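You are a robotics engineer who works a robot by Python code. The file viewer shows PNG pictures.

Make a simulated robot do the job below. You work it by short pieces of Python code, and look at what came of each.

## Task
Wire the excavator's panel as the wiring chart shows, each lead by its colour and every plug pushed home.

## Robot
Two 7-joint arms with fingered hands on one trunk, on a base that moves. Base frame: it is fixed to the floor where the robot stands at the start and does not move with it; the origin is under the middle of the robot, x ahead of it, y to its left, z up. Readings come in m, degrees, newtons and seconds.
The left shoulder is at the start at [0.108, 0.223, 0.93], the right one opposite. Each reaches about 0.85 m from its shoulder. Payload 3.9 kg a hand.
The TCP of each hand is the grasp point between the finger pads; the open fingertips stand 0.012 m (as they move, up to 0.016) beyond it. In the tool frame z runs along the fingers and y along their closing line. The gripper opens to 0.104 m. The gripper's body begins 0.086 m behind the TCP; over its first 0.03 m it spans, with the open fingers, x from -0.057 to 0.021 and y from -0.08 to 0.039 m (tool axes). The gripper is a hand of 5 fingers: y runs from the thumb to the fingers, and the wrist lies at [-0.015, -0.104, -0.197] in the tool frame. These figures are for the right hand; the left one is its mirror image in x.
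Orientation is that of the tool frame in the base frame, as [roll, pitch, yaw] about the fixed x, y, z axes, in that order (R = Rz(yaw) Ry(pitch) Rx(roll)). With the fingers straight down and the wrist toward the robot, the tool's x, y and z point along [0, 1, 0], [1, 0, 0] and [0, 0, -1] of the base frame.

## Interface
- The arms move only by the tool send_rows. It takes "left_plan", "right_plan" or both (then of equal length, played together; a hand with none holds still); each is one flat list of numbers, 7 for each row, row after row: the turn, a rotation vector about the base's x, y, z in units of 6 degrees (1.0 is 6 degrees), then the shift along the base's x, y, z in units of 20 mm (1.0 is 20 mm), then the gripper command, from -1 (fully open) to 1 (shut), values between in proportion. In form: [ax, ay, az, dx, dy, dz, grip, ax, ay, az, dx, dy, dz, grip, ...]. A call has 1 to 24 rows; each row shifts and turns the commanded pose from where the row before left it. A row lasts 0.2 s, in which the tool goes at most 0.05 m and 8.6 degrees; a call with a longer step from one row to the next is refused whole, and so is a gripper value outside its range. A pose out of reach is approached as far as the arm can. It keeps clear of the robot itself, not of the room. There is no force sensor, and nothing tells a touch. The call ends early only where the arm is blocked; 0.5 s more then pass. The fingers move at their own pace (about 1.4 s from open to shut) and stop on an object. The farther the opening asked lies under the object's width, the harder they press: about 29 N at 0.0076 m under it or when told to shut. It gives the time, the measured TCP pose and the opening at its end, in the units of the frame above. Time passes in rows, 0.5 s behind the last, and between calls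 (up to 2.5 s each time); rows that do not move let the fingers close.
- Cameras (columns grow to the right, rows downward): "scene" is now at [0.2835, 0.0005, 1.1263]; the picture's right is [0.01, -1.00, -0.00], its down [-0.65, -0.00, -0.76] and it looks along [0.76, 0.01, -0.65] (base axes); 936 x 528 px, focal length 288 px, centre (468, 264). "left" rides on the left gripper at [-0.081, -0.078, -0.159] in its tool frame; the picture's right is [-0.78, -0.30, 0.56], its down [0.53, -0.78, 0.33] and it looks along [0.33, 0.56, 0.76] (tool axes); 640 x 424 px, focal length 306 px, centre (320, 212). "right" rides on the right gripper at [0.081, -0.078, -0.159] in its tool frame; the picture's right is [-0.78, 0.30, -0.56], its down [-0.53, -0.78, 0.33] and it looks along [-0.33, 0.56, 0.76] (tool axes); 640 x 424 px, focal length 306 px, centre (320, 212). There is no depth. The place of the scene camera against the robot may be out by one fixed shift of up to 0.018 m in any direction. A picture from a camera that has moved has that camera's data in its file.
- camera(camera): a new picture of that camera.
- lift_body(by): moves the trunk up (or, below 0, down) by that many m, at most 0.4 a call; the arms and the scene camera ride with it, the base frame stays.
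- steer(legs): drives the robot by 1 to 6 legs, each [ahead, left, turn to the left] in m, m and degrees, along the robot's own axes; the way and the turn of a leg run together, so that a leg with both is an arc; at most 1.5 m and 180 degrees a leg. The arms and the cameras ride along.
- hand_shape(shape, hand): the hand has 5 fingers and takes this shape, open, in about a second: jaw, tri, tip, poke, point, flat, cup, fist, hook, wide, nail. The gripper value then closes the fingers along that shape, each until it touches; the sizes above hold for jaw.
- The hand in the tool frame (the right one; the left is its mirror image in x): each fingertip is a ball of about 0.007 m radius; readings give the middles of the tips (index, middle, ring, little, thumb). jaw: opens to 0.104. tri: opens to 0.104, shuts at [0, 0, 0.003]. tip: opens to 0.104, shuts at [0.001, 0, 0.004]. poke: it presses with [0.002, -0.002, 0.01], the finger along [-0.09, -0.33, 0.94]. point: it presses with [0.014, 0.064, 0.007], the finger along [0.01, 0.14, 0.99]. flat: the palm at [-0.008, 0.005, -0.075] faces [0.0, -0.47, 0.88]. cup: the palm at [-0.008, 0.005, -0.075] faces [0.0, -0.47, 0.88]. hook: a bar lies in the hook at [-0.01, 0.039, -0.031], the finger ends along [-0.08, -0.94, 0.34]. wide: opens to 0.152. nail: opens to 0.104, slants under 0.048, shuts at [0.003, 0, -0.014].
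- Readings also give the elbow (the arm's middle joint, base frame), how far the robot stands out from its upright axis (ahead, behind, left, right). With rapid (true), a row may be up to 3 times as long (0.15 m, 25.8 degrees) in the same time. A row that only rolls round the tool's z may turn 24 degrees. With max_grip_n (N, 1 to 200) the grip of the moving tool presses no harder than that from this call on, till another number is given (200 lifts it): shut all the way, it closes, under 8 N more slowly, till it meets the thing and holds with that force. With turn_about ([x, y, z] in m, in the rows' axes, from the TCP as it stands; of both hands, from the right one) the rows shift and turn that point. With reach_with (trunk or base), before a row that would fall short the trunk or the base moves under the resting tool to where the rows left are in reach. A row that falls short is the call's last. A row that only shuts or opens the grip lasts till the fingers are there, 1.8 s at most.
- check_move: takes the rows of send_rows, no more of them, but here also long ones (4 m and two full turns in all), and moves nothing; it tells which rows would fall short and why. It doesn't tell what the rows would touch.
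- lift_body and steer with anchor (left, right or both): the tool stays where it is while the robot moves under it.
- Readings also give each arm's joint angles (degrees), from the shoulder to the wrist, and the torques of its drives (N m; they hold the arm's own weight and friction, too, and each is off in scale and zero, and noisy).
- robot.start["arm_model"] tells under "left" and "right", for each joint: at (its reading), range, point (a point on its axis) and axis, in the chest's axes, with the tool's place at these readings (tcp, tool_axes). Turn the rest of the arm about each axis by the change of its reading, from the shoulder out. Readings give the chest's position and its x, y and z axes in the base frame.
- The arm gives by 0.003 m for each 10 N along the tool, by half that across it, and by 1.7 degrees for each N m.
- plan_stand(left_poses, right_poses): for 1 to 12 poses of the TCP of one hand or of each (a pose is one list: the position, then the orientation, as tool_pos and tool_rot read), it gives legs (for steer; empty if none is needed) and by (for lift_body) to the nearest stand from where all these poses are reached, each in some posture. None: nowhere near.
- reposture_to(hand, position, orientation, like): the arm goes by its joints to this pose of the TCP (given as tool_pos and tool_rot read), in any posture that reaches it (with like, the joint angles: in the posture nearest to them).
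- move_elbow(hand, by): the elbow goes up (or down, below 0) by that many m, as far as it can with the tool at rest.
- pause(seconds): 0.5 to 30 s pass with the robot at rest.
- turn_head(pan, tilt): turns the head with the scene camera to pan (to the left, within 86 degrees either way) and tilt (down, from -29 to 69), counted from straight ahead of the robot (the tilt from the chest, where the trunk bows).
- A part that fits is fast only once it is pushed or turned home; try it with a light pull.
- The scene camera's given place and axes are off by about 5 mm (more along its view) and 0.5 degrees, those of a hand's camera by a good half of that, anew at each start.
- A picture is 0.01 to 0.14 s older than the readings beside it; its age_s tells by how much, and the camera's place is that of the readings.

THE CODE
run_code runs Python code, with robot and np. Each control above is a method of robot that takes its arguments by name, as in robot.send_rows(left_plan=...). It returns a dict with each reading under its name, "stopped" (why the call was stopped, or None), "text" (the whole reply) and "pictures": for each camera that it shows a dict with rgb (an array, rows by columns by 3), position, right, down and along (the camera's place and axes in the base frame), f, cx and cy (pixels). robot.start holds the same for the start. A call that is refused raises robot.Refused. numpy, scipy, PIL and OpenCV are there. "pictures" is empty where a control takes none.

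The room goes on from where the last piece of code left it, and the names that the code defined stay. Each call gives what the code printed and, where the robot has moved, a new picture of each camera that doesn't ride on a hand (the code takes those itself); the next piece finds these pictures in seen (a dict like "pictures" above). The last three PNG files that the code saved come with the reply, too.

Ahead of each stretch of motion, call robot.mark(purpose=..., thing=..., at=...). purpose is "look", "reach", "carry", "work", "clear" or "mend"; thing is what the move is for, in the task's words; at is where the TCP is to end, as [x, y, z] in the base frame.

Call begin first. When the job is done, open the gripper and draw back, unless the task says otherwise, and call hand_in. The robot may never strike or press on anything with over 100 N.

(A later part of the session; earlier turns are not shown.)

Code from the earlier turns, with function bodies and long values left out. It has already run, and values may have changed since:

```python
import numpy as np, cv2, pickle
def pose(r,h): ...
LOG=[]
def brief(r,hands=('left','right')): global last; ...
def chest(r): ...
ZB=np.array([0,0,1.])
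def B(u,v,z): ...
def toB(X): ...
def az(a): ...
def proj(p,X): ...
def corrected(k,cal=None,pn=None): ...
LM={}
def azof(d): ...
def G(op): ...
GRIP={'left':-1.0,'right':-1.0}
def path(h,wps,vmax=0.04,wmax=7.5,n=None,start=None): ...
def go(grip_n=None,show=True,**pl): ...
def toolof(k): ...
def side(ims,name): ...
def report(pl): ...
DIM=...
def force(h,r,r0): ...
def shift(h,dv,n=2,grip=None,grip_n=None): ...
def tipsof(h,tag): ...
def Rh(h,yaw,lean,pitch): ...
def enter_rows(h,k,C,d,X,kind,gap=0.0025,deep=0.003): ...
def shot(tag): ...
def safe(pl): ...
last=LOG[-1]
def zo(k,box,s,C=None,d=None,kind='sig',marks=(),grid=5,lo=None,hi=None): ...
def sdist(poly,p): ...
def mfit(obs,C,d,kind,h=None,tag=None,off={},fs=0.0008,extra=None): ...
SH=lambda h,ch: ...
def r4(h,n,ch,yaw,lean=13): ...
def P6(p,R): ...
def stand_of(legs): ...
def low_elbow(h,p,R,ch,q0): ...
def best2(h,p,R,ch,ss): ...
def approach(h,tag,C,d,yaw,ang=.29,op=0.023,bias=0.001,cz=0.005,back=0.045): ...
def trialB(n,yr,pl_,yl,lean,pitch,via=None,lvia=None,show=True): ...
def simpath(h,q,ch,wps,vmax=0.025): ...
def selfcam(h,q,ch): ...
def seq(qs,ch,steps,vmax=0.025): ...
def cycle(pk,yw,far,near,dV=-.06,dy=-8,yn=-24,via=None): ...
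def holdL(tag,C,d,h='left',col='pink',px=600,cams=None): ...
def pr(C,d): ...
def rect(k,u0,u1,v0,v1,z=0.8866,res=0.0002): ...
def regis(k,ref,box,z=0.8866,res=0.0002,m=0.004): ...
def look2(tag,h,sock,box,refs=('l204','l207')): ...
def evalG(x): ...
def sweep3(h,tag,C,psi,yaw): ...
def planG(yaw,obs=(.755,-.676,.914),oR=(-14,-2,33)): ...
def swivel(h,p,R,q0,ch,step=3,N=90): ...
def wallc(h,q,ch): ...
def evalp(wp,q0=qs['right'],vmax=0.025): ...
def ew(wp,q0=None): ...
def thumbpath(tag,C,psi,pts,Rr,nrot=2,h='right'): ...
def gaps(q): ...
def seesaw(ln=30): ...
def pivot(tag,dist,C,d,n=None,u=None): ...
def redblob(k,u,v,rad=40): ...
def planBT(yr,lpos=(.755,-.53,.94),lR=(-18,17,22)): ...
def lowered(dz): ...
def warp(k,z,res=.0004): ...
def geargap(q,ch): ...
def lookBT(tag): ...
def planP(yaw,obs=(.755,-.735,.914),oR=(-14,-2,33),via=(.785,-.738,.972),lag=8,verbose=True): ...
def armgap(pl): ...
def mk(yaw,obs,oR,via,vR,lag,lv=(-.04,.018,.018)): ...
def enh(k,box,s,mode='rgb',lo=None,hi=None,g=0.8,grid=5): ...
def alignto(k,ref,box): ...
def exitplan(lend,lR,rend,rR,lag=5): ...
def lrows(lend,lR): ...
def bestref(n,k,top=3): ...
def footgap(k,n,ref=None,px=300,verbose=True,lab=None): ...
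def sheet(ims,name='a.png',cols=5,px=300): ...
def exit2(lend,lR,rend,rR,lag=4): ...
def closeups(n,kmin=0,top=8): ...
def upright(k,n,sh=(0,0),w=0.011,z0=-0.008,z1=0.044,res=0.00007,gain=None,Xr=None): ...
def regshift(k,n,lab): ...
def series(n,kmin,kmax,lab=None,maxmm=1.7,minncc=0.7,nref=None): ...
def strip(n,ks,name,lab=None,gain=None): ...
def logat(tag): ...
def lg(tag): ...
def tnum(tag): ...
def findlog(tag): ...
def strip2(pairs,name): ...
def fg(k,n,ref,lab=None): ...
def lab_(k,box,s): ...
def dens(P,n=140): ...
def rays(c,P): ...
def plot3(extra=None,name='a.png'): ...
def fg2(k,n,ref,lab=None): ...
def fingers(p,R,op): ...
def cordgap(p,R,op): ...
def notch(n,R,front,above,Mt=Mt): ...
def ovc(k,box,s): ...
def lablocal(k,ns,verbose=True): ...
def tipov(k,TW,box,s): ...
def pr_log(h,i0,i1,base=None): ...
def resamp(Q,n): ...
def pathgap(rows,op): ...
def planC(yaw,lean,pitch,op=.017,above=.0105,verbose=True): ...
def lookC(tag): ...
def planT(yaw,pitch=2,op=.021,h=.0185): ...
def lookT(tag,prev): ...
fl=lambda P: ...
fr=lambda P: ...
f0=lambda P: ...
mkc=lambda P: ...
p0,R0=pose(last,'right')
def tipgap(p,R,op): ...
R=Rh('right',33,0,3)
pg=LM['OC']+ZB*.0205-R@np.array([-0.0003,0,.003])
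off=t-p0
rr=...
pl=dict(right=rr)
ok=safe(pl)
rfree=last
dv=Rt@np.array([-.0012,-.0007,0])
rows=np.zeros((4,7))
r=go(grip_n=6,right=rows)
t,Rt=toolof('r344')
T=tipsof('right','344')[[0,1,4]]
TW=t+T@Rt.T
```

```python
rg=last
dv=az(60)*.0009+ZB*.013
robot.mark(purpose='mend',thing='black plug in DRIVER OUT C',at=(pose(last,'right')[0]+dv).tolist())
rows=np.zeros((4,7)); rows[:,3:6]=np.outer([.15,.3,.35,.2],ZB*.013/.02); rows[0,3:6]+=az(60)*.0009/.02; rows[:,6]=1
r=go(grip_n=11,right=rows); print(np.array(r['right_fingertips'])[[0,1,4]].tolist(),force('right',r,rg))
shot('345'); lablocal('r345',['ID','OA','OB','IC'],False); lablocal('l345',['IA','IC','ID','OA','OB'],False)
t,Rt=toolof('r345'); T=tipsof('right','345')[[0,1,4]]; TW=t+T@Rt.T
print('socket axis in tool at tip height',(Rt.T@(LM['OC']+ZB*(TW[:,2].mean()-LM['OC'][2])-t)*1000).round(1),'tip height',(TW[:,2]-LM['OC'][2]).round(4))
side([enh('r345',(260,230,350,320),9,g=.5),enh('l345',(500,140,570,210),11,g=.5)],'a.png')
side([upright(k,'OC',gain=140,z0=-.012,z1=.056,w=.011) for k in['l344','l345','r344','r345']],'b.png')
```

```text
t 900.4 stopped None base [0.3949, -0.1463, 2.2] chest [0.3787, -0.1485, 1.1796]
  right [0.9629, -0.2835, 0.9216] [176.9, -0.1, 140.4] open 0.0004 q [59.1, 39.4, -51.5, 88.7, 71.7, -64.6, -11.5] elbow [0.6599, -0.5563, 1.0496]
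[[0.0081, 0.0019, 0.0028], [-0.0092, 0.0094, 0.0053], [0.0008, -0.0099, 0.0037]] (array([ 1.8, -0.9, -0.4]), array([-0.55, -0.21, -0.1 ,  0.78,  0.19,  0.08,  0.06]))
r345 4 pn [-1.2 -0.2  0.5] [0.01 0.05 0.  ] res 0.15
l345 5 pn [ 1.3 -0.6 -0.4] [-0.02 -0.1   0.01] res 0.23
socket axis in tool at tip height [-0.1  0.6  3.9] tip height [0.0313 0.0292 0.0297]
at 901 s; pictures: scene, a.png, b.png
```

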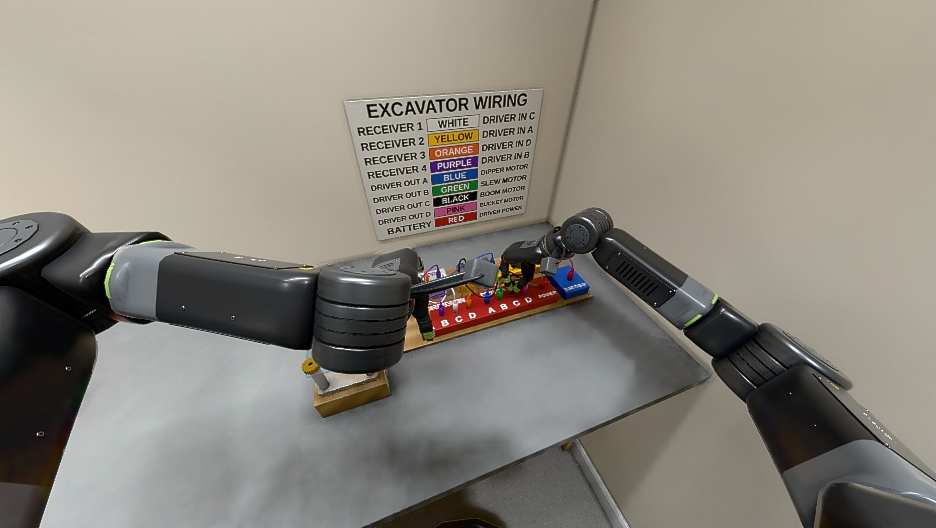

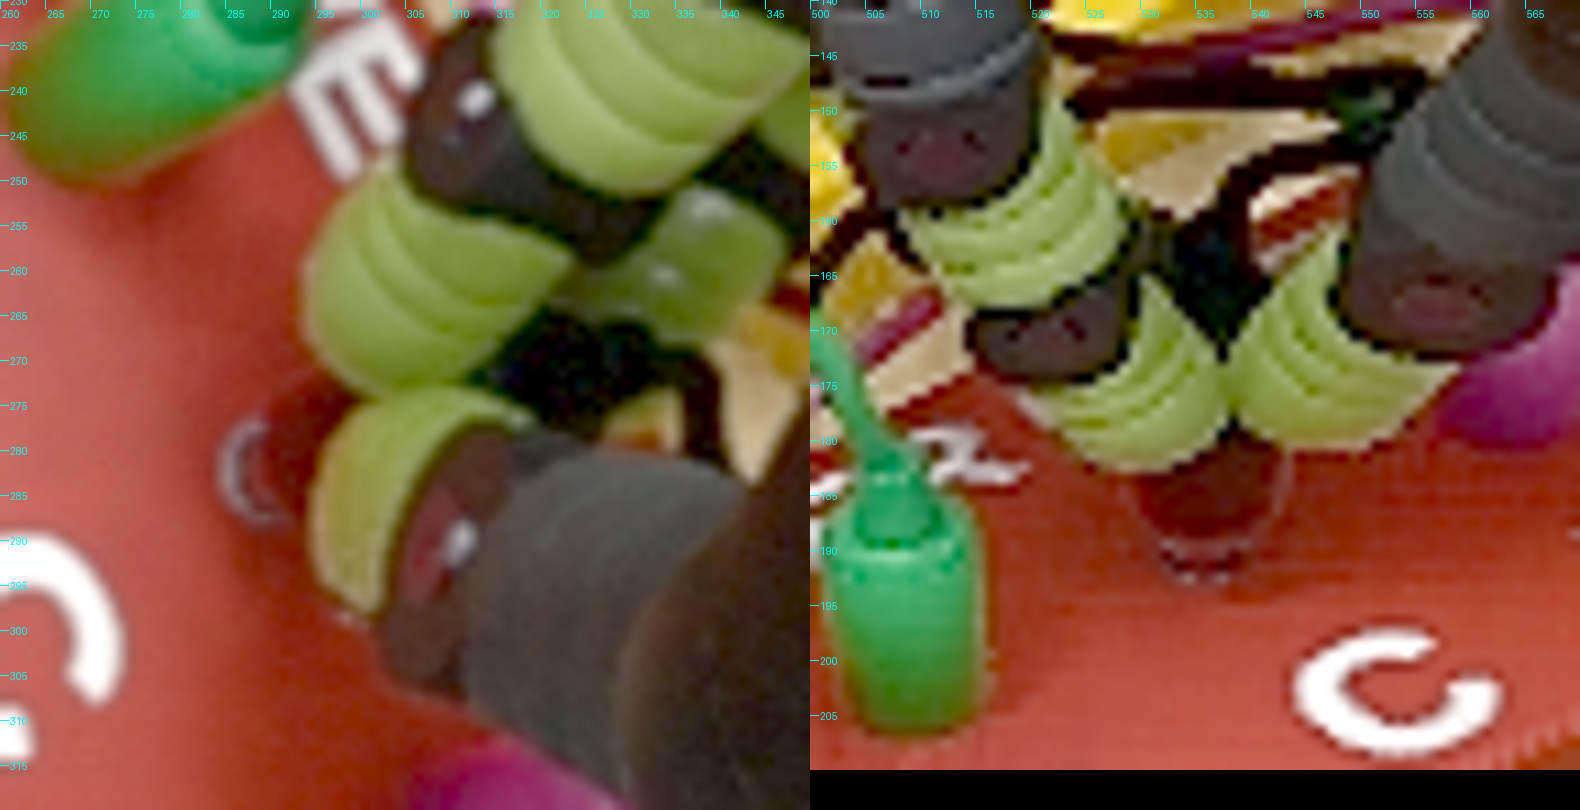

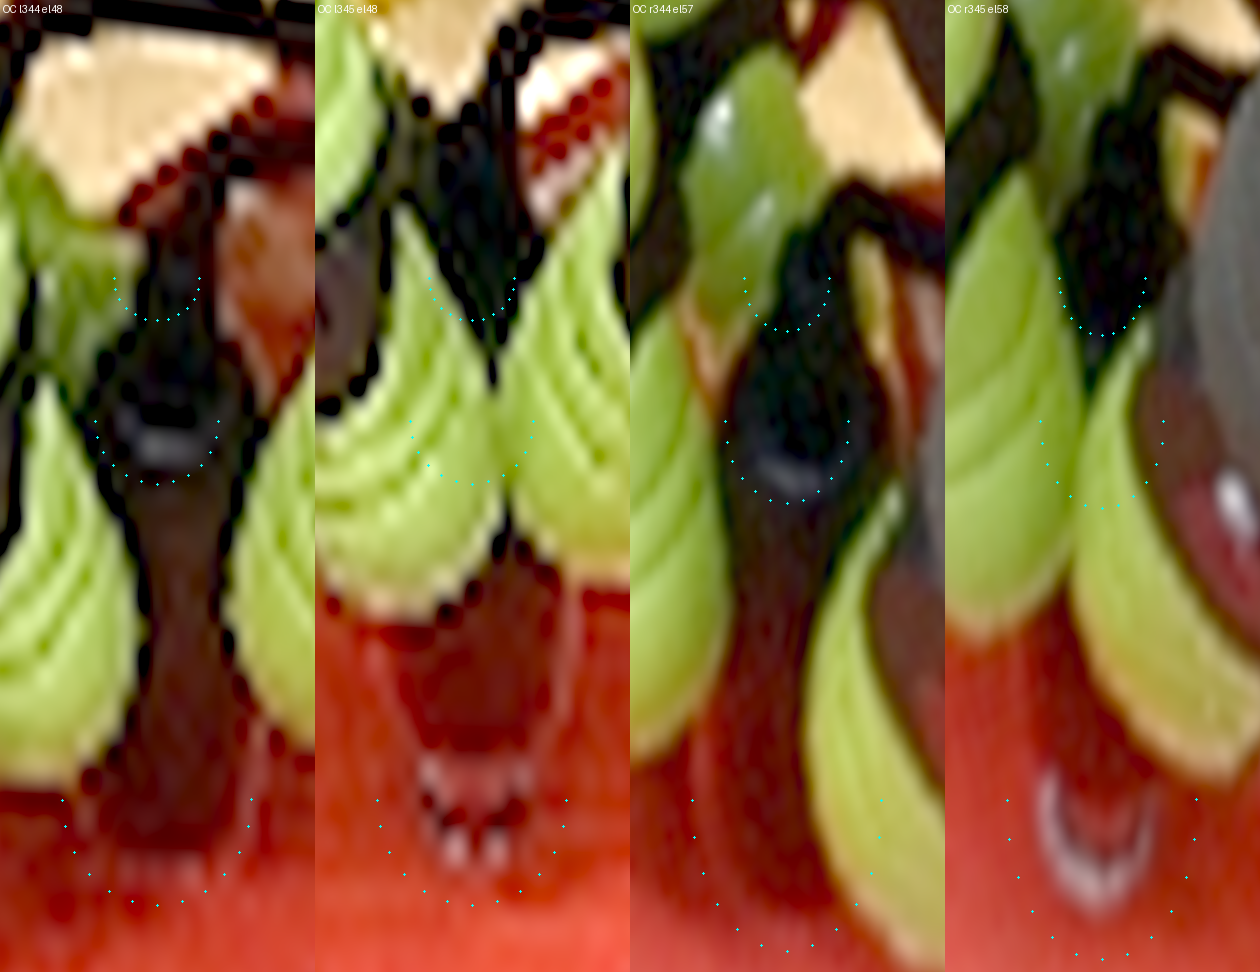

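```python
side([enh('r345',(278,255,344,305),13,g=.45,hi=200),enh('l345',(520,148,555,198),17,g=.45,hi=200)],'a.png')
side([enh('s345',(495,265,530,305),20,g=.5),enh('s344',(495,265,530,305),20,g=.5)],'b.png')
for k in ['r345','l345','s345']:
    c=corrected(k); v=c['position']-LM['OC']; print(k,'az',round(azof(v)),'el',np.degrees(np.arcsin(v[2]/np.linalg.norm(v))).round(),'socket px',proj(c,LM['OC']).round(2))
for L_ in LOG:
    if 'right_fingertips' in L_ and L_['right_opening']<0.006 and L_['right_fingertips'][1][2]>-0.01:
        print(L_['t'],L_['right_opening'],(np.array(L_['right_fingertips'])[[0,1,4],:2]*1000).round(1).tolist(),toB(L_['right_tool_pos']).round(3))
```

```text
0.7   -0.495  1.194]
150.5 0.0029 [[8.4, 8.1], [-8.9, 5.5], [1.2, -15.2]] [ 0.66  -0.497  1.194]
152.1 0.0015 [[8.4, 8.1], [-9.5, 6.9], [1.2, -15.2]] [ 0.66  -0.496  1.194]
153.4 0.0015 [[8.4, 8.1], [-9.5, 6.9], [1.2, -15.2]] [ 0.661 -0.497  1.194]
158.3 0.0015 [[8.4, 8.1], [-9.5, 6.9], [1.2, -15.2]] [ 0.659 -0.459  0.878]
165.2 0.0019 [[9.4, 10.1], [-9.7, 6.7], [-0.6, -10.4]] [ 0.674 -0.413  0.88 ]
168.9 0.0016 [[8.8, 8.9], [-9.2, 5.6], [-1.9, -8.6]] [ 0.948 -0.381  0.923]
170.3 0.0017 [[10.0, 8.9], [-9.2, 5.6], [0.1, -9.2]] [ 0.95  -0.381  0.921]
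171.8 0.0016 [[10.0, 8.9], [-9.1, 5.5], [0.1, -9.2]] [ 0.949 -0.381  0.916]
173.0 0.0017 [[10.0, 8.9], [-9.2, 5.0], [0.1, -9.2]] [ 0.95  -0.38   0.908]
174.1 0.0014 [[8.7, 10.2], [-8.7, 4.3], [1.0, -7.9]] [ 0.948 -0.382  0.902]
175.2 0.0005 [[9.4, 11.1], [-8.5, 5.0], [1.0, -7.9]] [ 0.949 -0.382  0.903]
204.2 0.0002 [[8.8, 4.0], [-9.1, 3.0], [0.4, -7.9]] [ 0.703 -0.436  0.884]
209.3 0.0039 [[8.4, 6.3], [-7.9, 9.7], [0.6, -9.2]] [ 0.697 -0.42   0.883]
213.8 0.0028 [[9.3, 3.2], [-8.7, 8.9], [2.4, -7.8]] [ 0.666 -0.474  1.091]
216.7 0.0028 [[9.3, 3.2], [-8.7, 8.9], [2.4, -7.8]] [ 0.667 -0.475  1.142]
223.5 0.0028 [[9.3, 3.2], [-8.7, 8.9], [2.4, -7.8]] [ 0.667 -0.474  1.142]
224.9 0.0028 [[9.3, 3.2], [-8.7, 8.9], [2.4, -7.8]] [ 0.667 -0.475  1.142]
226.2 0.0028 [[9.3, 3.2], [-9.5, 8.0], [2.5, -6.5]] [ 0.667 -0.475  1.142]
233.4 0.0023 [[9.1, 4.0], [-9.1, 7.3], [2.6, -5.9]] [ 0.832 -0.352  0.927]
238.2 0.0023 [[8.8, 5.2], [-9.6, 6.6], [2.6, -5.9]] [ 0.831 -0.355  0.926]
240.9 0.0027 [[8.8, 5.2], [-9.6, 6.6], [2.6, -5.9]] [ 0.943 -0.349  0.927]
242.4 0.0027 [[8.8, 5.2], [-8.4, 4.4], [1.7, -4.5]] [ 0.944 -0.348  0.915]
244.2 0.0023 [[9.1, 5.6], [-9.6, 2.2], [3.0, -3.1]] [ 0.944 -0.348  0.902]
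244.9 0.0004 [[9.1, 5.6], [-9.6, 2.2], [2.5, -2.0]] [ 0.942 -0.349  0.9  ]
245.9 0.0005 [[9.1, 5.6], [-9.6, 2.2], [2.5, -2.0]] [ 0.942 -0.349  0.902]
253.1 0.0 [[10.1, 2.4], [-8.3, 0.7], [-0.4, -7.7]] [ 0.854 -0.402  0.899]
255.6 0.0 [[9.3, 2.1], [-9.2, -0.2], [-0.1, -6.0]] [ 0.883 -0.415  0.994]
261.3 0.0 [[9.2, -0.1], [-9.1, -1.4], [-1.9, -8.5]] [ 0.917 -0.469  0.99 ]
263.2 0.0 [[8.9, 0.1], [-9.2, -1.4], [-0.2, -6.6]] [ 0.887 -0.504  0.96 ]
312.3 0.0039 [[8.5, 7.7], [-8.8, 8.4], [-0.7, -13.9]] [ 0.755 -0.785  0.881]
317.0 0.0028 [[8.5, 7.7], [-8.8, 8.4], [-1.1, -14.1]] [ 0.701 -0.586  1.193]
318.5 0.0028 [[8.5, 7.7], [-8.8, 8.4], [-1.1, -14.1]] [ 0.701 -0.585  1.194]
319.9 0.0028 [[8.5, 7.7], [-8.8, 8.4], [-1.1, -14.1]] [ 0.701 -0.585  1.194]
321.4 0.0028 [[8.5, 7.7], [-8.8, 8.4], [-1.1, -14.1]] [ 0.701 -0.585  1.194]
326.1 0.0028 [[8.5, 7.7], [-8.8, 8.4], [-1.1, -14.1]] [ 0.668 -0.47   0.877]
332.9 0.0058 [[8.4, 10.6], [-9.6, 8.5], [0.1, -9.8]] [ 0.683 -0.412  0.881]
336.5 0.0037 [[9.9, 8.9], [-8.1, 7.6], [-0.3, -9.2]] [ 0.947 -0.412  0.927]
338.7 0.0038 [[9.9, 8.9], [-8.2, 7.2], [-0.3, -9.2]] [ 0.949 -0.413  0.915]
340.4 0.0057 [[9.4, 9.3], [-8.2, 7.2], [1.1, -7.6]] [ 0.946 -0.413  0.901]
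341.3 0.0041 [[9.4, 9.3], [-8.2, 7.2], [1.1, -7.6]] [ 0.947 -0.412  0.902]
409.6 0.0024 [[8.9, 6.8], [-8.6, 8.5], [-0.6, -8.7]] [ 0.732 -0.355  0.881]
413.9 0.0006 [[8.9, 6.8], [-9.0, 7.3], [1.5, -9.9]] [ 0.699 -0.484  1.09 ]
416.6 0.0006 [[8.9, 6.8], [-9.0, 7.3], [0.1, -9.5]] [ 0.699 -0.485  1.14 ]
419.4 0.0006 [[8.9, 6.8], [-9.0, 7.3], [0.1, -9.5]] [ 0.711 -0.46   1.15 ]
421.3 0.0005 [[7.5, 7.2], [-9.6, 6.1], [1.7, -8.9]] [ 0.711 -0.461  1.15 ]
423.1 0.0005 [[9.6, 6.8], [-9.5, 6.4], [-0.5, -9.6]] [ 0.711 -0.461  1.15 ]
428.5 0.0011 [[9.7, 6.8], [-9.5, 6.4], [-0.4, -8.9]] [ 0.95  -0.316  0.928]
430.2 0.0011 [[9.7, 6.8], [-9.5, 6.4], [-0.4, -8.9]] [ 0.948 -0.315  0.916]
431.8 0.001 [[9.1, 8.3], [-9.4, 6.9], [0.0, -6.9]] [ 0.948 -0.315  0.902]
432.9 0.0005 [[9.1, 8.3], [-10.4, 6.1], [-0.2, -8.2]] [ 0.949 -0.316  0.904]
484.0 0.0054 [[9.3, 7.7], [-8.7, 10.7], [0.4, -10.7]] [ 0.7   -0.486  1.091]
486.9 0.0046 [[9.3, 7.7], [-8.0, 9.6], [0.4, -10.7]] [ 0.703 -0.478  1.144]
491.4 0.0047 [[8.2, 7.1], [-8.0, 9.6], [0.4, -10.7]] [ 0.703 -0.477  1.143]
492.7 0.0047 [[8.2, 7.1], [-8.0, 9.6], [0.4, -10.7]] [ 0.704 -0.478  1.143]
497.7 0.0047 [[9.2, 5.2], [-9.1, 11.0], [-0.5, -10.0]] [ 0.943 -0.481  0.922]
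502.9 0.0049 [[9.2, 5.2], [-9.1, 11.0], [-0.5, -10.0]] [ 0.941 -0.479  0.914]
508.3 0.0051 [[10.0, 3.2], [-9.5, 12.3], [1.0, -9.0]] [ 0.941 -0.481  0.901]
509.5 0.0046 [[9.2, 4.5], [-9.4, 12.0], [1.0, -9.0]] [ 0.941 -0.481  0.902]
512.4 0.0006 [[9.1, 2.6], [-7.6, 8.5], [0.1, -8.9]] [ 0.941 -0.482  0.924]
513.8 0.0001 [[9.0, 0.9], [-9.4, 8.0], [-0.2, -7.8]] [ 0.943 -0.482  0.921]
572.8 0.0057 [[9.2, 6.7], [-9.1, 10.9], [0.6, -9.8]] [ 0.736 -0.329  0.879]
581.7 0.0055 [[7.7, 5.0], [-9.9, 13.0], [0.5, -7.0]] [ 0.718 -0.524  1.144]
583.6 0.0055 [[7.7, 5.0], [-9.9, 13.0], [0.5, -7.0]] [ 0.7   -0.543  1.18 ]
586.1 0.0052 [[7.7, 5.0], [-9.9, 13.0], [1.0, -7.0]] [ 0.7   -0.543  1.179]
588.3 0.0052 [[7.9, 4.2], [-9.9, 13.0], [2.3, -6.4]] [ 0.7   -0.543  1.18 ]
589.2 0.0052 [[7.9, 4.2], [-9.9, 13.0], [2.3, -6.4]] [ 0.7   -0.543  1.179]
590.4 0.0052 [[7.9, 4.2], [-9.9, 13.0], [2.3, -6.4]] [ 0.7   -0.543  1.19 ]
592.2 0.0051 [[7.9, 4.2], [-9.9, 13.0], [2.3, -6.4]] [ 0.7   -0.544  1.193]
600.7 0.004 [[8.0, 5.0], [-8.3, 14.3], [2.3, -6.4]] [ 0.935 -0.62   0.924]
604.2 0.0039 [[8.0, 5.0], [-8.3, 14.3], [1.9, -7.4]] [ 0.935 -0.623  0.918]
605.6 0.0041 [[8.0, 5.0], [-8.3, 14.3], [2.5, -7.5]] [ 0.935 -0.624  0.913]
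607.1 0.0046 [[8.3, 3.7], [-9.5, 12.9], [1.8, -6.2]] [ 0.934 -0.625  0.903]
608.1 0.0039 [[8.3, 3.7], [-8.7, 13.8], [2.2, -7.9]] [ 0.934 -0.624  0.904]
671.6 0.0056 [[9.5, 11.4], [-9.1, 8.2], [0.2, -10.9]] [ 0.703 -0.519  1.144]
673.1 0.0056 [[9.5, 11.4], [-9.1, 8.2], [0.2, -10.9]] [ 0.703 -0.519  1.144]
674.4 0.0056 [[9.5, 11.4], [-9.1, 8.2], [0.2, -10.9]] [ 0.703 -0.519  1.144]
675.5 0.0056 [[9.5, 11.4], [-9.1, 8.2], [0.2, -10.9]] [ 0.703 -0.519  1.159]
676.3 0.0055 [[9.5, 11.4], [-9.1, 8.2], [0.2, -10.9]] [ 0.702 -0.519  1.167]
677.0 0.0055 [[9.5, 11.4], [-9.1, 8.2], [0.0, -10.3]] [ 0.704 -0.52   1.176]
677.9 0.0055 [[9.5, 11.4], [-9.1, 8.2], [0.0, -10.3]] [ 0.704 -0.519  1.18 ]
679.9 0.0055 [[9.5, 11.4], [-9.1, 8.2], [0.0, -10.3]] [ 0.704 -0.519  1.186]
681.1 0.0055 [[9.5, 11.4], [-9.1, 8.2], [0.0, -10.3]] [ 0.704 -0.519  1.189]
683.3 0.0052 [[9.5, 11.4], [-9.1, 8.2], [0.0, -10.3]] [ 0.703 -0.488  1.194]
684.2 0.0052 [[9.5, 11.4], [-9.1, 8.2], [0.0, -10.3]] [ 0.703 -0.489  1.197]
685.0 0.0052 [[9.5, 11.4], [-9.1, 8.2], [0.0, -10.3]] [ 0.703 -0.489  1.197]
691.4 0.0051 [[9.5, 11.4], [-9.1, 8.2], [-0.4, -9.9]] [ 0.937 -0.7    0.923]
692.4 0.0051 [[9.5, 11.4], [-9.1, 8.2], [-0.4, -9.9]] [ 0.937 -0.699  0.917]
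693.3 0.0054 [[9.5, 11.4], [-8.6, 9.1], [-0.4, -9.9]] [ 0.938 -0.702  0.912]
694.1 0.0055 [[7.9, 11.6], [-8.6, 9.1], [-0.4, -9.9]] [ 0.938 -0.701  0.91 ]
696.3 0.0043 [[8.2, 11.6], [-9.3, 9.5], [-0.4, -9.9]] [ 0.936 -0.701  0.901]
735.4 0.0046 [[8.8, 4.2], [-8.5, 9.2], [-0.3, -11.4]] [ 0.709 -0.525  0.897]
756.5 0.0038 [[10.6, 11.1], [-8.4, 7.0], [-0.1, -9.6]] [ 0.83  -0.728  0.901]
760.2 0.0009 [[7.7, 1.9], [-9.3, 9.7], [0.6, -7.7]] [ 0.832 -0.722  0.918]
762.3 0.0002 [[9.0, 2.0], [-9.5, 9.5], [0.7, -7.8]] [ 0.833 -0.721  0.923]
810.6 0.0 [[9.7, 2.9], [-10.0, -1.0], [-0.8, -3.4]] [ 0.83  -0.559  0.921]
812.9 0.0 [[8.8, 6.6], [-9.2, 1.3], [-0.6, -9.9]] [ 0.832 -0.56   0.923]
816.2 0.0 [[9.6, 3.4], [-9.0, -0.9], [0.0, -3.8]] [ 0.832 -0.558  0.923]
818.5 0.0 [[8.6, 1.1], [-9.6, -2.2], [-1.8, -3.0]] [ 0.827 -0.558  0.92 ]
827.0 0.0023 [[10.5, 6.2], [-9.5, 10.0], [0.1, -11.4]] [ 0.833 -0.558  0.908]
830.6 0.0018 [[9.8, 5.1], [-9.1, 9.0], [0.1, -11.4]] [ 0.833 -0.557  0.909]
833.3 0.0002 [[6.6, -1.8], [-9.3, 1.4], [-1.0, -1.8]] [ 0.829 -0.558  0.904]
837.7 0.0002 [[8.3, -1.3], [-8.2, 2.1], [1.5, -1.2]] [ 0.818 -0.567  0.91 ]
842.1 0.0055 [[8.7, 10.8], [-9.7, 12.5], [-0.9, -10.6]] [ 0.797 -0.568  0.925]
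897.5 0.0026 [[8.7, 7.4], [-9.2, 9.4], [-0.4, -12.3]] [ 0.834 -0.558  0.91 ]
900.4 0.0004 [[8.1, 1.9], [-9.2, 9.4], [0.8, -9.9]] [ 0.834 -0.558  0.922]
at 901 s; pictures: a.png, b.png
```

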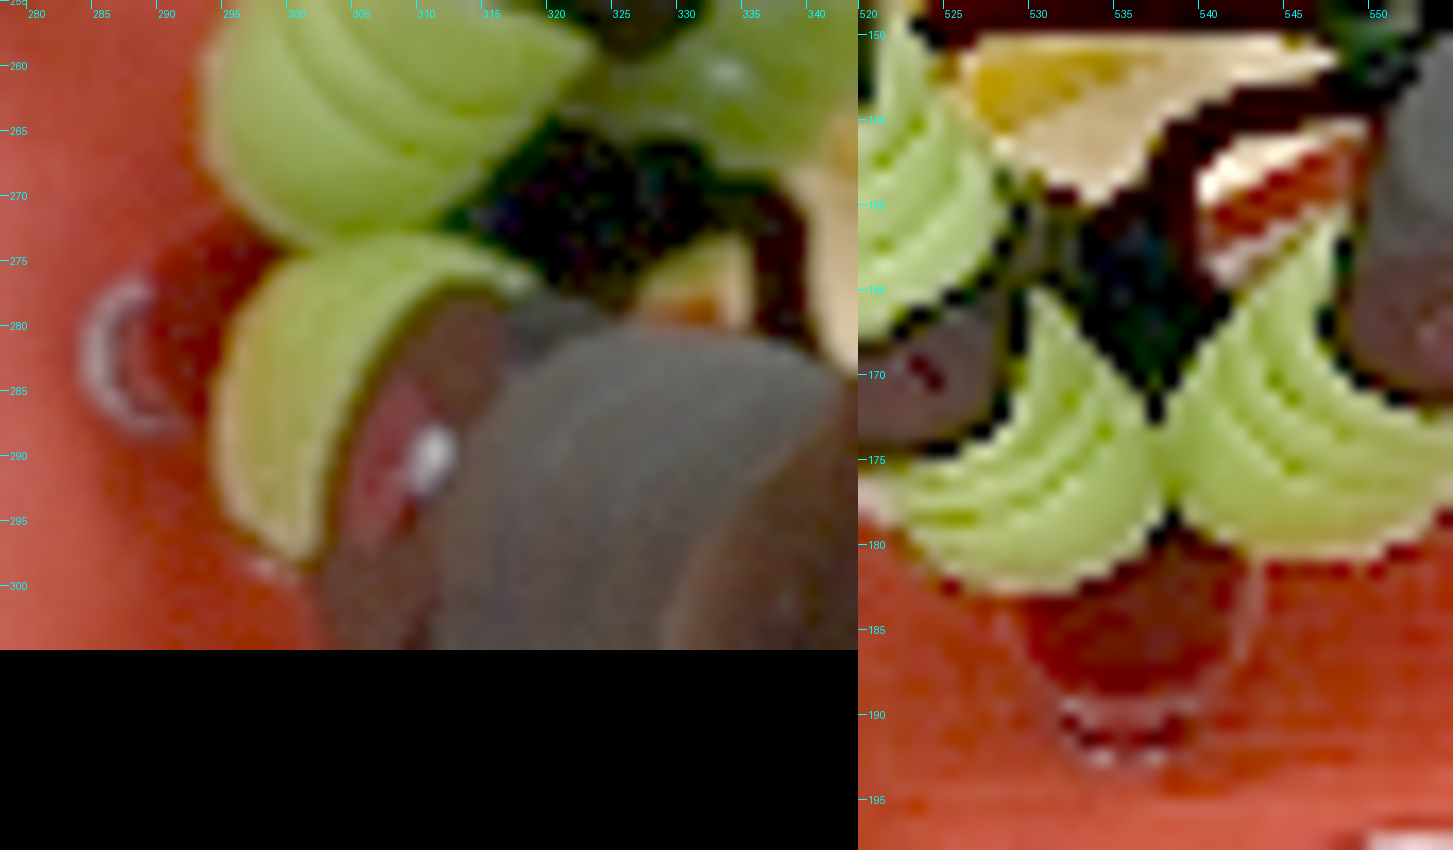

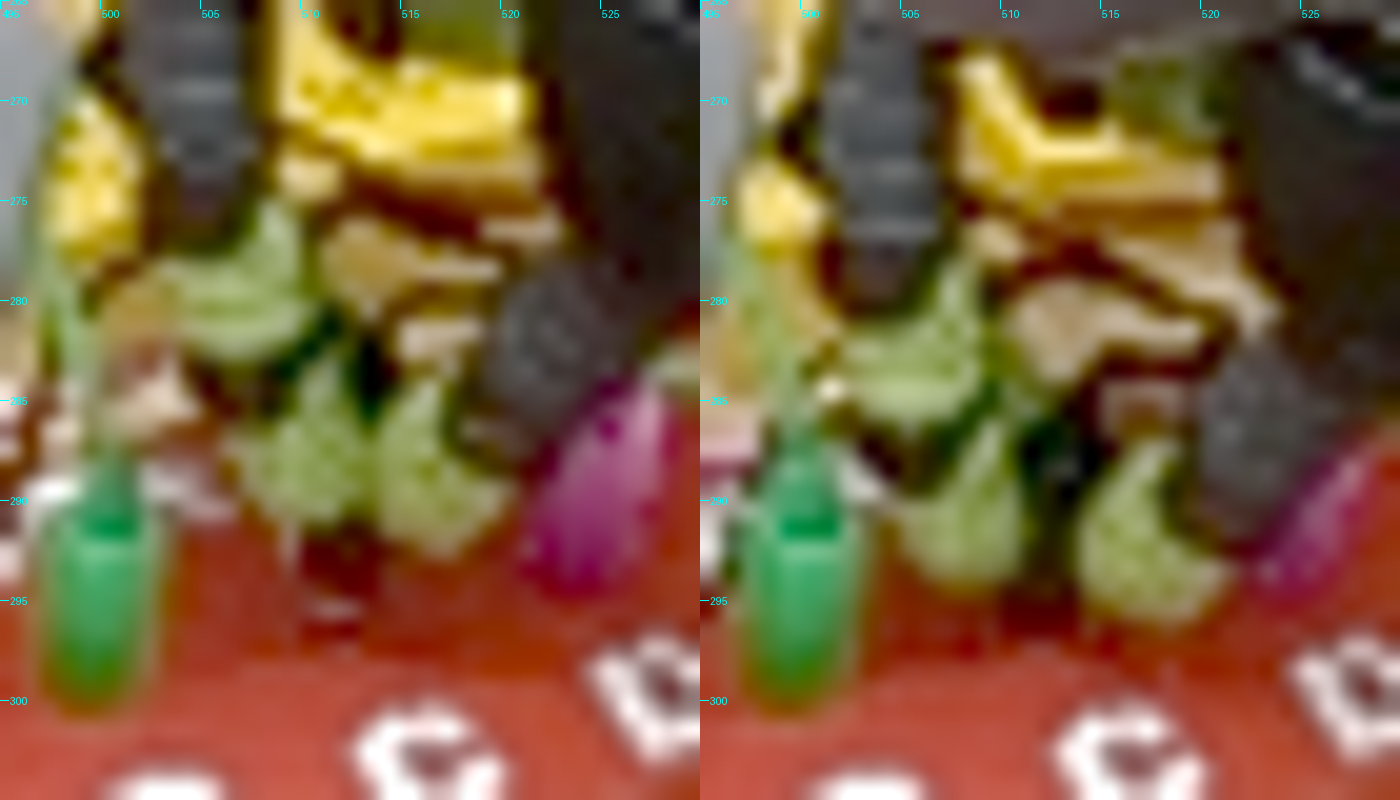

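```python
r5=last
robot.mark(purpose='mend',thing='black plug in DRIVER OUT C',at=(pose(last,'right')[0]+ZB*.0045).tolist())
r=shift('right',ZB*.0045,n=2,grip=1)
shot('346'); lablocal('r346',['ID','OA','OB','IC'],False); lablocal('l346',['IA','IC','ID','OA','OB'],False)
t,Rt=toolof('r346'); T=tipsof('right','346')[[0,1,4]]; TW=t+T@Rt.T
print('socket axis in tool at tip height',(Rt.T@(LM['OC']+ZB*(TW[:,2].mean()-LM['OC'][2])-t)*1000).round(1),'tip height',(TW[:,2]-LM['OC'][2]).round(4))
side([zo('r346',(274,255,344,305),13,marks=[LM['OC']],hi=200),zo('l346',(520,146,555,198),17,marks=[LM['OC']],hi=200)],'a.png')
side([upright(k,'OC',gain=140,z0=-.012,z1=.062,w=.011) for k in['l345','l346','r345','r346','s346']],'b.png')
```

```text
t 902.9 stopped None base [0.3949, -0.1463, 2.2] chest [0.3787, -0.1485, 1.1796]
 moved mm [0.7 0.3 3.7] asked [0.  0.  4.5] F (array([-2.9, -1. , -0.9]), array([ 1.44, -1.15,  0.59, -0.09,  0.03,  0.21,  0.  ])) open 0.0 [[0.009, 0.0016, 0.0025], [-0.0084, 0.0106, 0.005], [0.0016, -0.0088, 0.0026]]
r346 4 pn [-0.7  0.  -0.2] [-0.01  0.04  0.03] res 0.21
l346 5 pn [ 1.3 -0.6 -0.4] [-0.01 -0.09 -0.01] res 0.22
socket axis in tool at tip height [-0.   0.7  3.3] tip height [0.0375 0.0354 0.0368]
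at 904 s; pictures: scene, a.png, b.png
```

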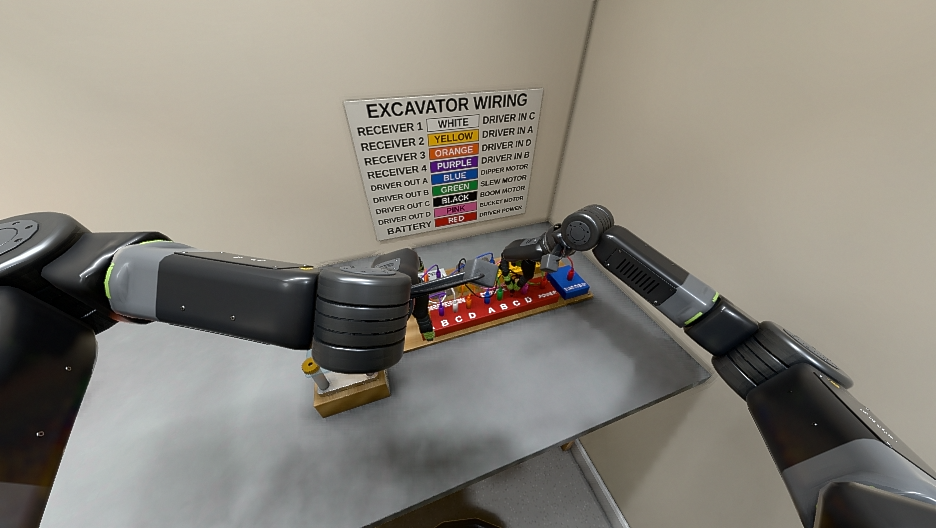

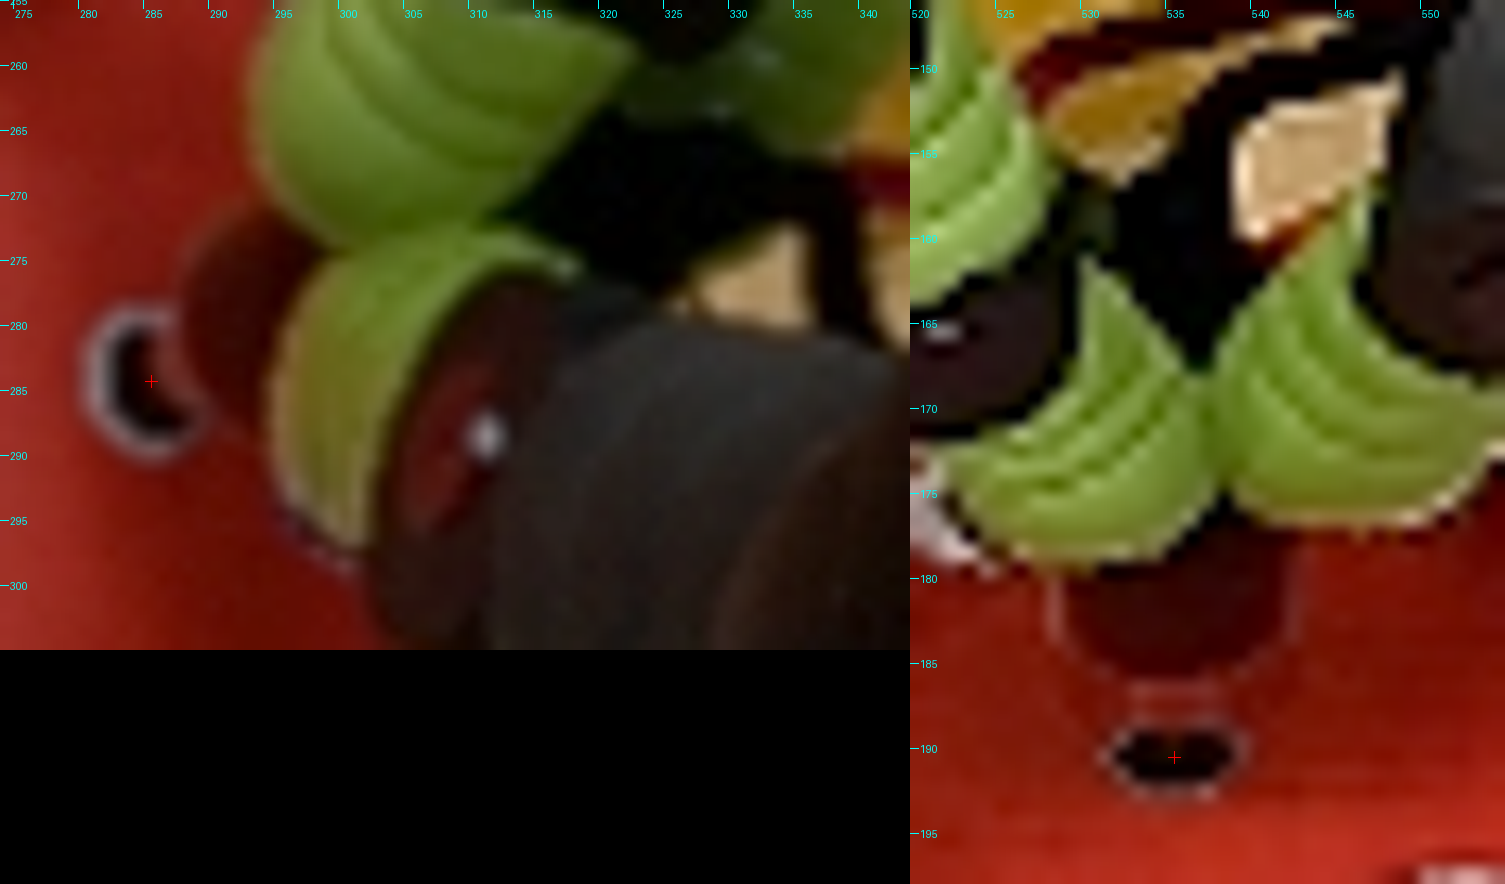

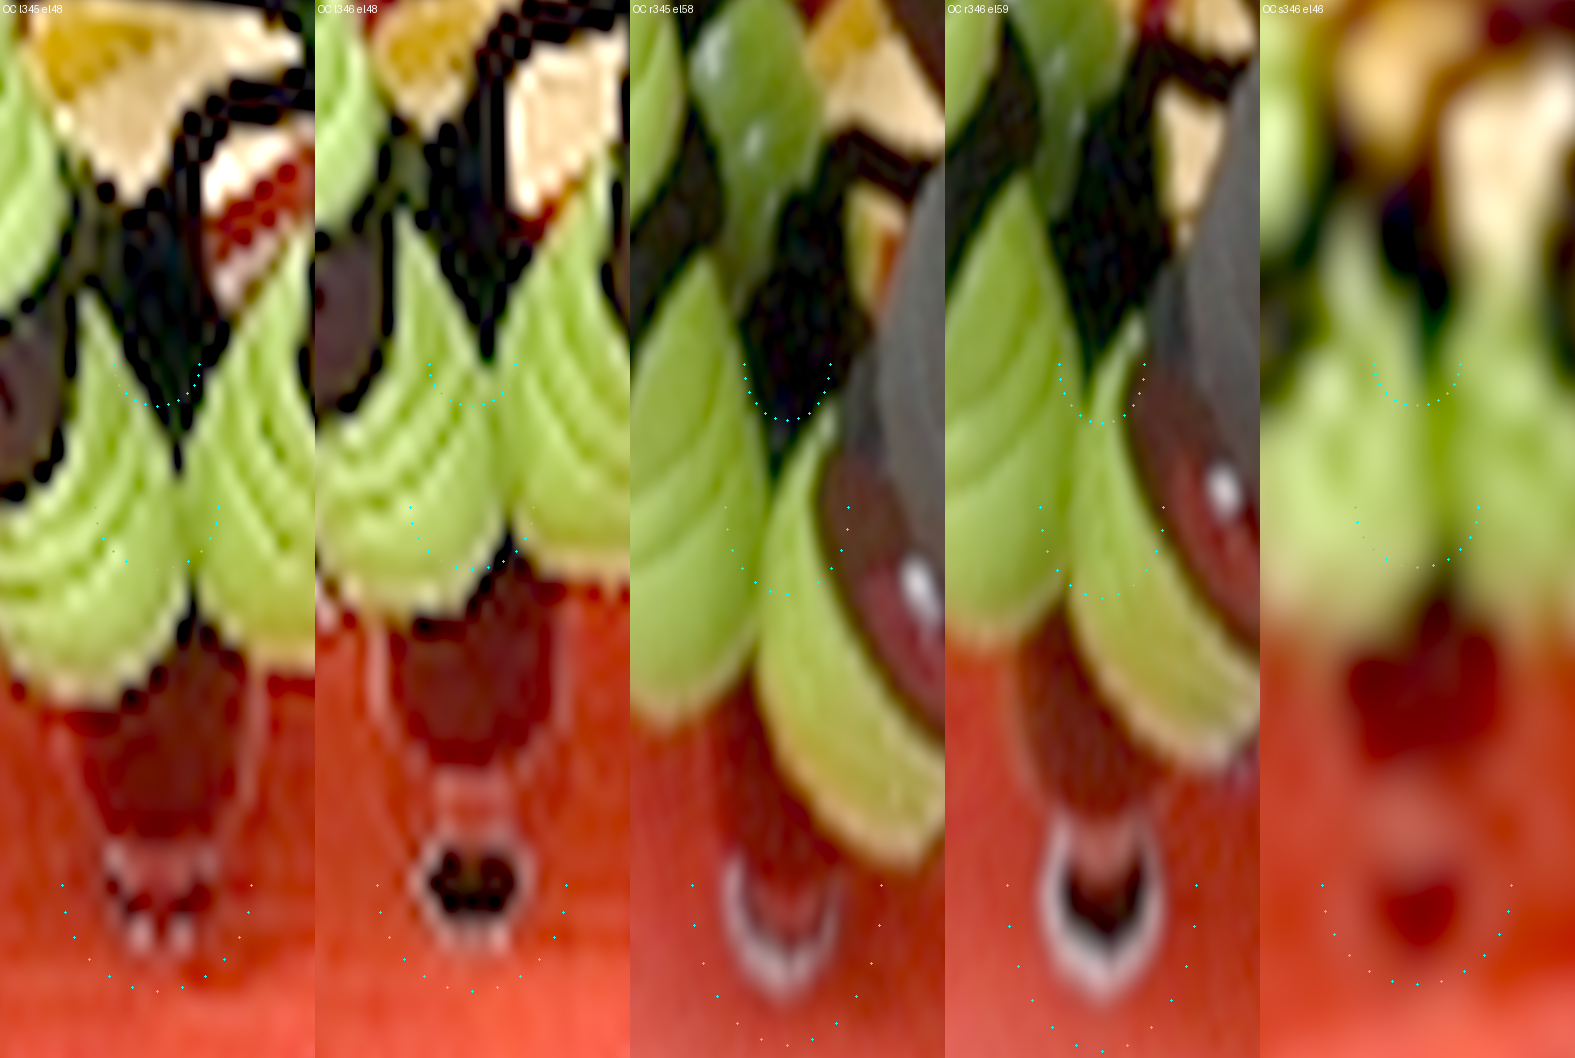

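```python
for k in ['r346','l346','s346']:
    c=corrected(k); v=c['position']-LM['OC']; print(k,'az',round(azof(v)),'el',np.degrees(np.arcsin(v[2]/np.linalg.norm(v))).round())
fr=lambda P:[(274+x/13,255+y/13) for x,y in P]; fl=lambda P:[(520+(x-910)/17,146+y/17) for x,y in P]
obs=[('r346','b',fr([(262,208),(225,228),(196,262),(181,305),(186,350),(207,395),(240,425)])),
     ('r346','p',fr([(152,350),(150,375),(163,398),(185,405)])),
     ('r346','c',fr([(730,235),(755,222)])),
     ('l346','b',fl([(1062,590),(1064,620),(1085,655),(1125,675),(1170,680),(1220,672),(1265,650),(1285,600),(1288,560)])),
     ('l346','p',fl([(1131,700),(1222,700)])),
     ('l346','c',fl([(1232,215),(1230,185),(1113,200)]))]
C0=LM['OC']+ZB*(.013+.01325)
C,d=mfit(obs,C0,-ZB,'pow'); D=DIM['pow']; L=D['lb']/2+D['lp']
print('tip-socket',((toB(C+d*L)-toB(LM['OC']))*1000).round(1),'centre',((toB(C)-toB(LM['OC']))*1000).round(1))
print('in tool',(Rt.T@(C-t)*1000).round(1),(Rt.T@d).round(3),'fd',(np.linalg.norm(np.cross(TW-C,d),axis=1)*1000).round(1),'tips above foot',(-(TW-C)@d*1000+13.25).round(1))
side([zo('r346',(274,255,344,305),13,C,d,'pow',marks=[LM['OC']],hi=160),zo('l346',(520,146,555,198),17,C,d,'pow',marks=[LM['OC']],hi=160)],'a.png')
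```

```text
r346 az 169 el 59.0
l346 az 140 el 48.0
s346 az 147 el 46.0
rms 0.79 sd [0.36 0.12 0.57 0.01 0.01] d [-0.069  0.023 -0.997]
tip-socket [-0.5  0.   5.1] centre [ 1.  -0.5 27.3]
in tool [-1.   0.8 12.6] [ 0.054 -0.098  0.994] fd [10.5 11.4 11. ] tips above foot [22.9 22.2 22.1]
at 904 s; pictures: a.png
```

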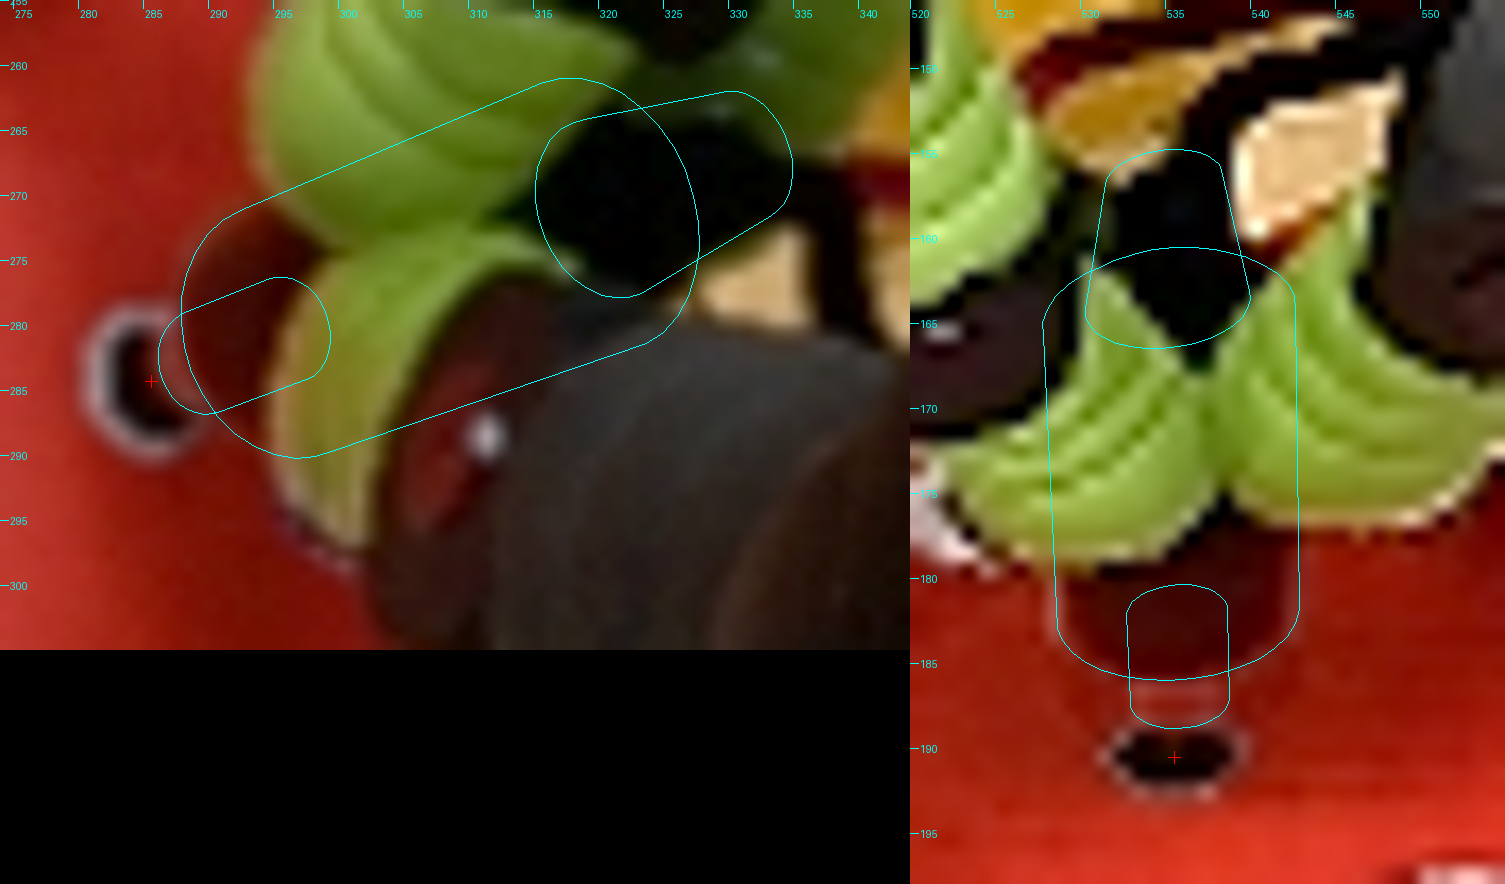

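```python
rfree=last
rows,pn=enter_rows('right','346',C,d,LM['OC'],'pow',gap=0.003,deep=0.003)
print(rows.round(2)); pl=dict(right=rows); ok=safe(pl)
robot.mark(purpose='work',thing='black plug in DRIVER OUT C',at=(pn-ZB*.016).tolist())
if ok:
    r=go(grip_n=12,**pl); print(np.array(r['right_fingertips'])[[0,1,4]].tolist(),force('right',r,rfree))
    shot('347'); lablocal('r347',['ID','OA','OB','IC'],False); lablocal('l347',['IA','IC','ID','OA','OB'],False)
    t,Rt=toolof('r347'); T=tipsof('right','347')[[0,1,4]]; TW=t+T@Rt.T
    print('socket axis in tool at tip height',(Rt.T@(LM['OC']+ZB*(TW[:,2].mean()-LM['OC'][2])-t)*1000).round(1),'tip height',(TW[:,2]-LM['OC'][2]).round(4))
    side([zo('r347',(274,255,344,305),13,marks=[LM['OC']],hi=200),zo('l347',(520,146,555,198),17,marks=[LM['OC']],hi=200)],'a.png')
    side([upright(k,'OC',gain=140,z0=-.012,z1=.062,w=.011) for k in['l345','l347','r345','r347']],'b.png')
```

```text
turn 4.2 shift mm [-1.9  0.8 -2.2]
[[-0.01 -0.35 -0.   -0.05  0.   -0.06  1.  ]
 [-0.01 -0.35 -0.   -0.05  0.   -0.06  1.  ]
 [ 0.    0.    0.    0.    0.   -0.04  1.  ]
 [ 0.    0.    0.    0.    0.   -0.12  1.  ]
 [ 0.    0.    0.    0.    0.   -0.14  1.  ]]
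safe
t 907.4 stopped None base [0.3949, -0.1463, 2.2] chest [0.3783, -0.1486, 1.1796]
  right [0.9601, -0.2825, 0.9191] [174.6, 3.0, 140.2] open 0.0 q [57.1, 40.9, -51.3, 92.4, 68.3, -61.4, -10.4] elbow [0.6515, -0.5637, 1.0448]
[[0.008, 0.0014, 0.0028], [-0.0091, 0.0107, 0.0065], [0.0016, -0.0088, 0.0026]] (array([-0.2,  0.1,  4.1]), array([-2.29,  0.23, -1.38, -0.75, -0.06, -0.3 , -0.02]))
r347 4 pn [-0.9  0.5  0.7] [ 0.03  0.03 -0.02] res 0.25
l347 5 pn [ 1.3 -0.6 -0.4] [-0.02 -0.1   0.01] res 0.23
socket axis in tool at tip height [-1.8  1.4  4.1] tip height [0.0297 0.0278 0.0293]
at 908 s; pictures: scene, a.png, b.png
```

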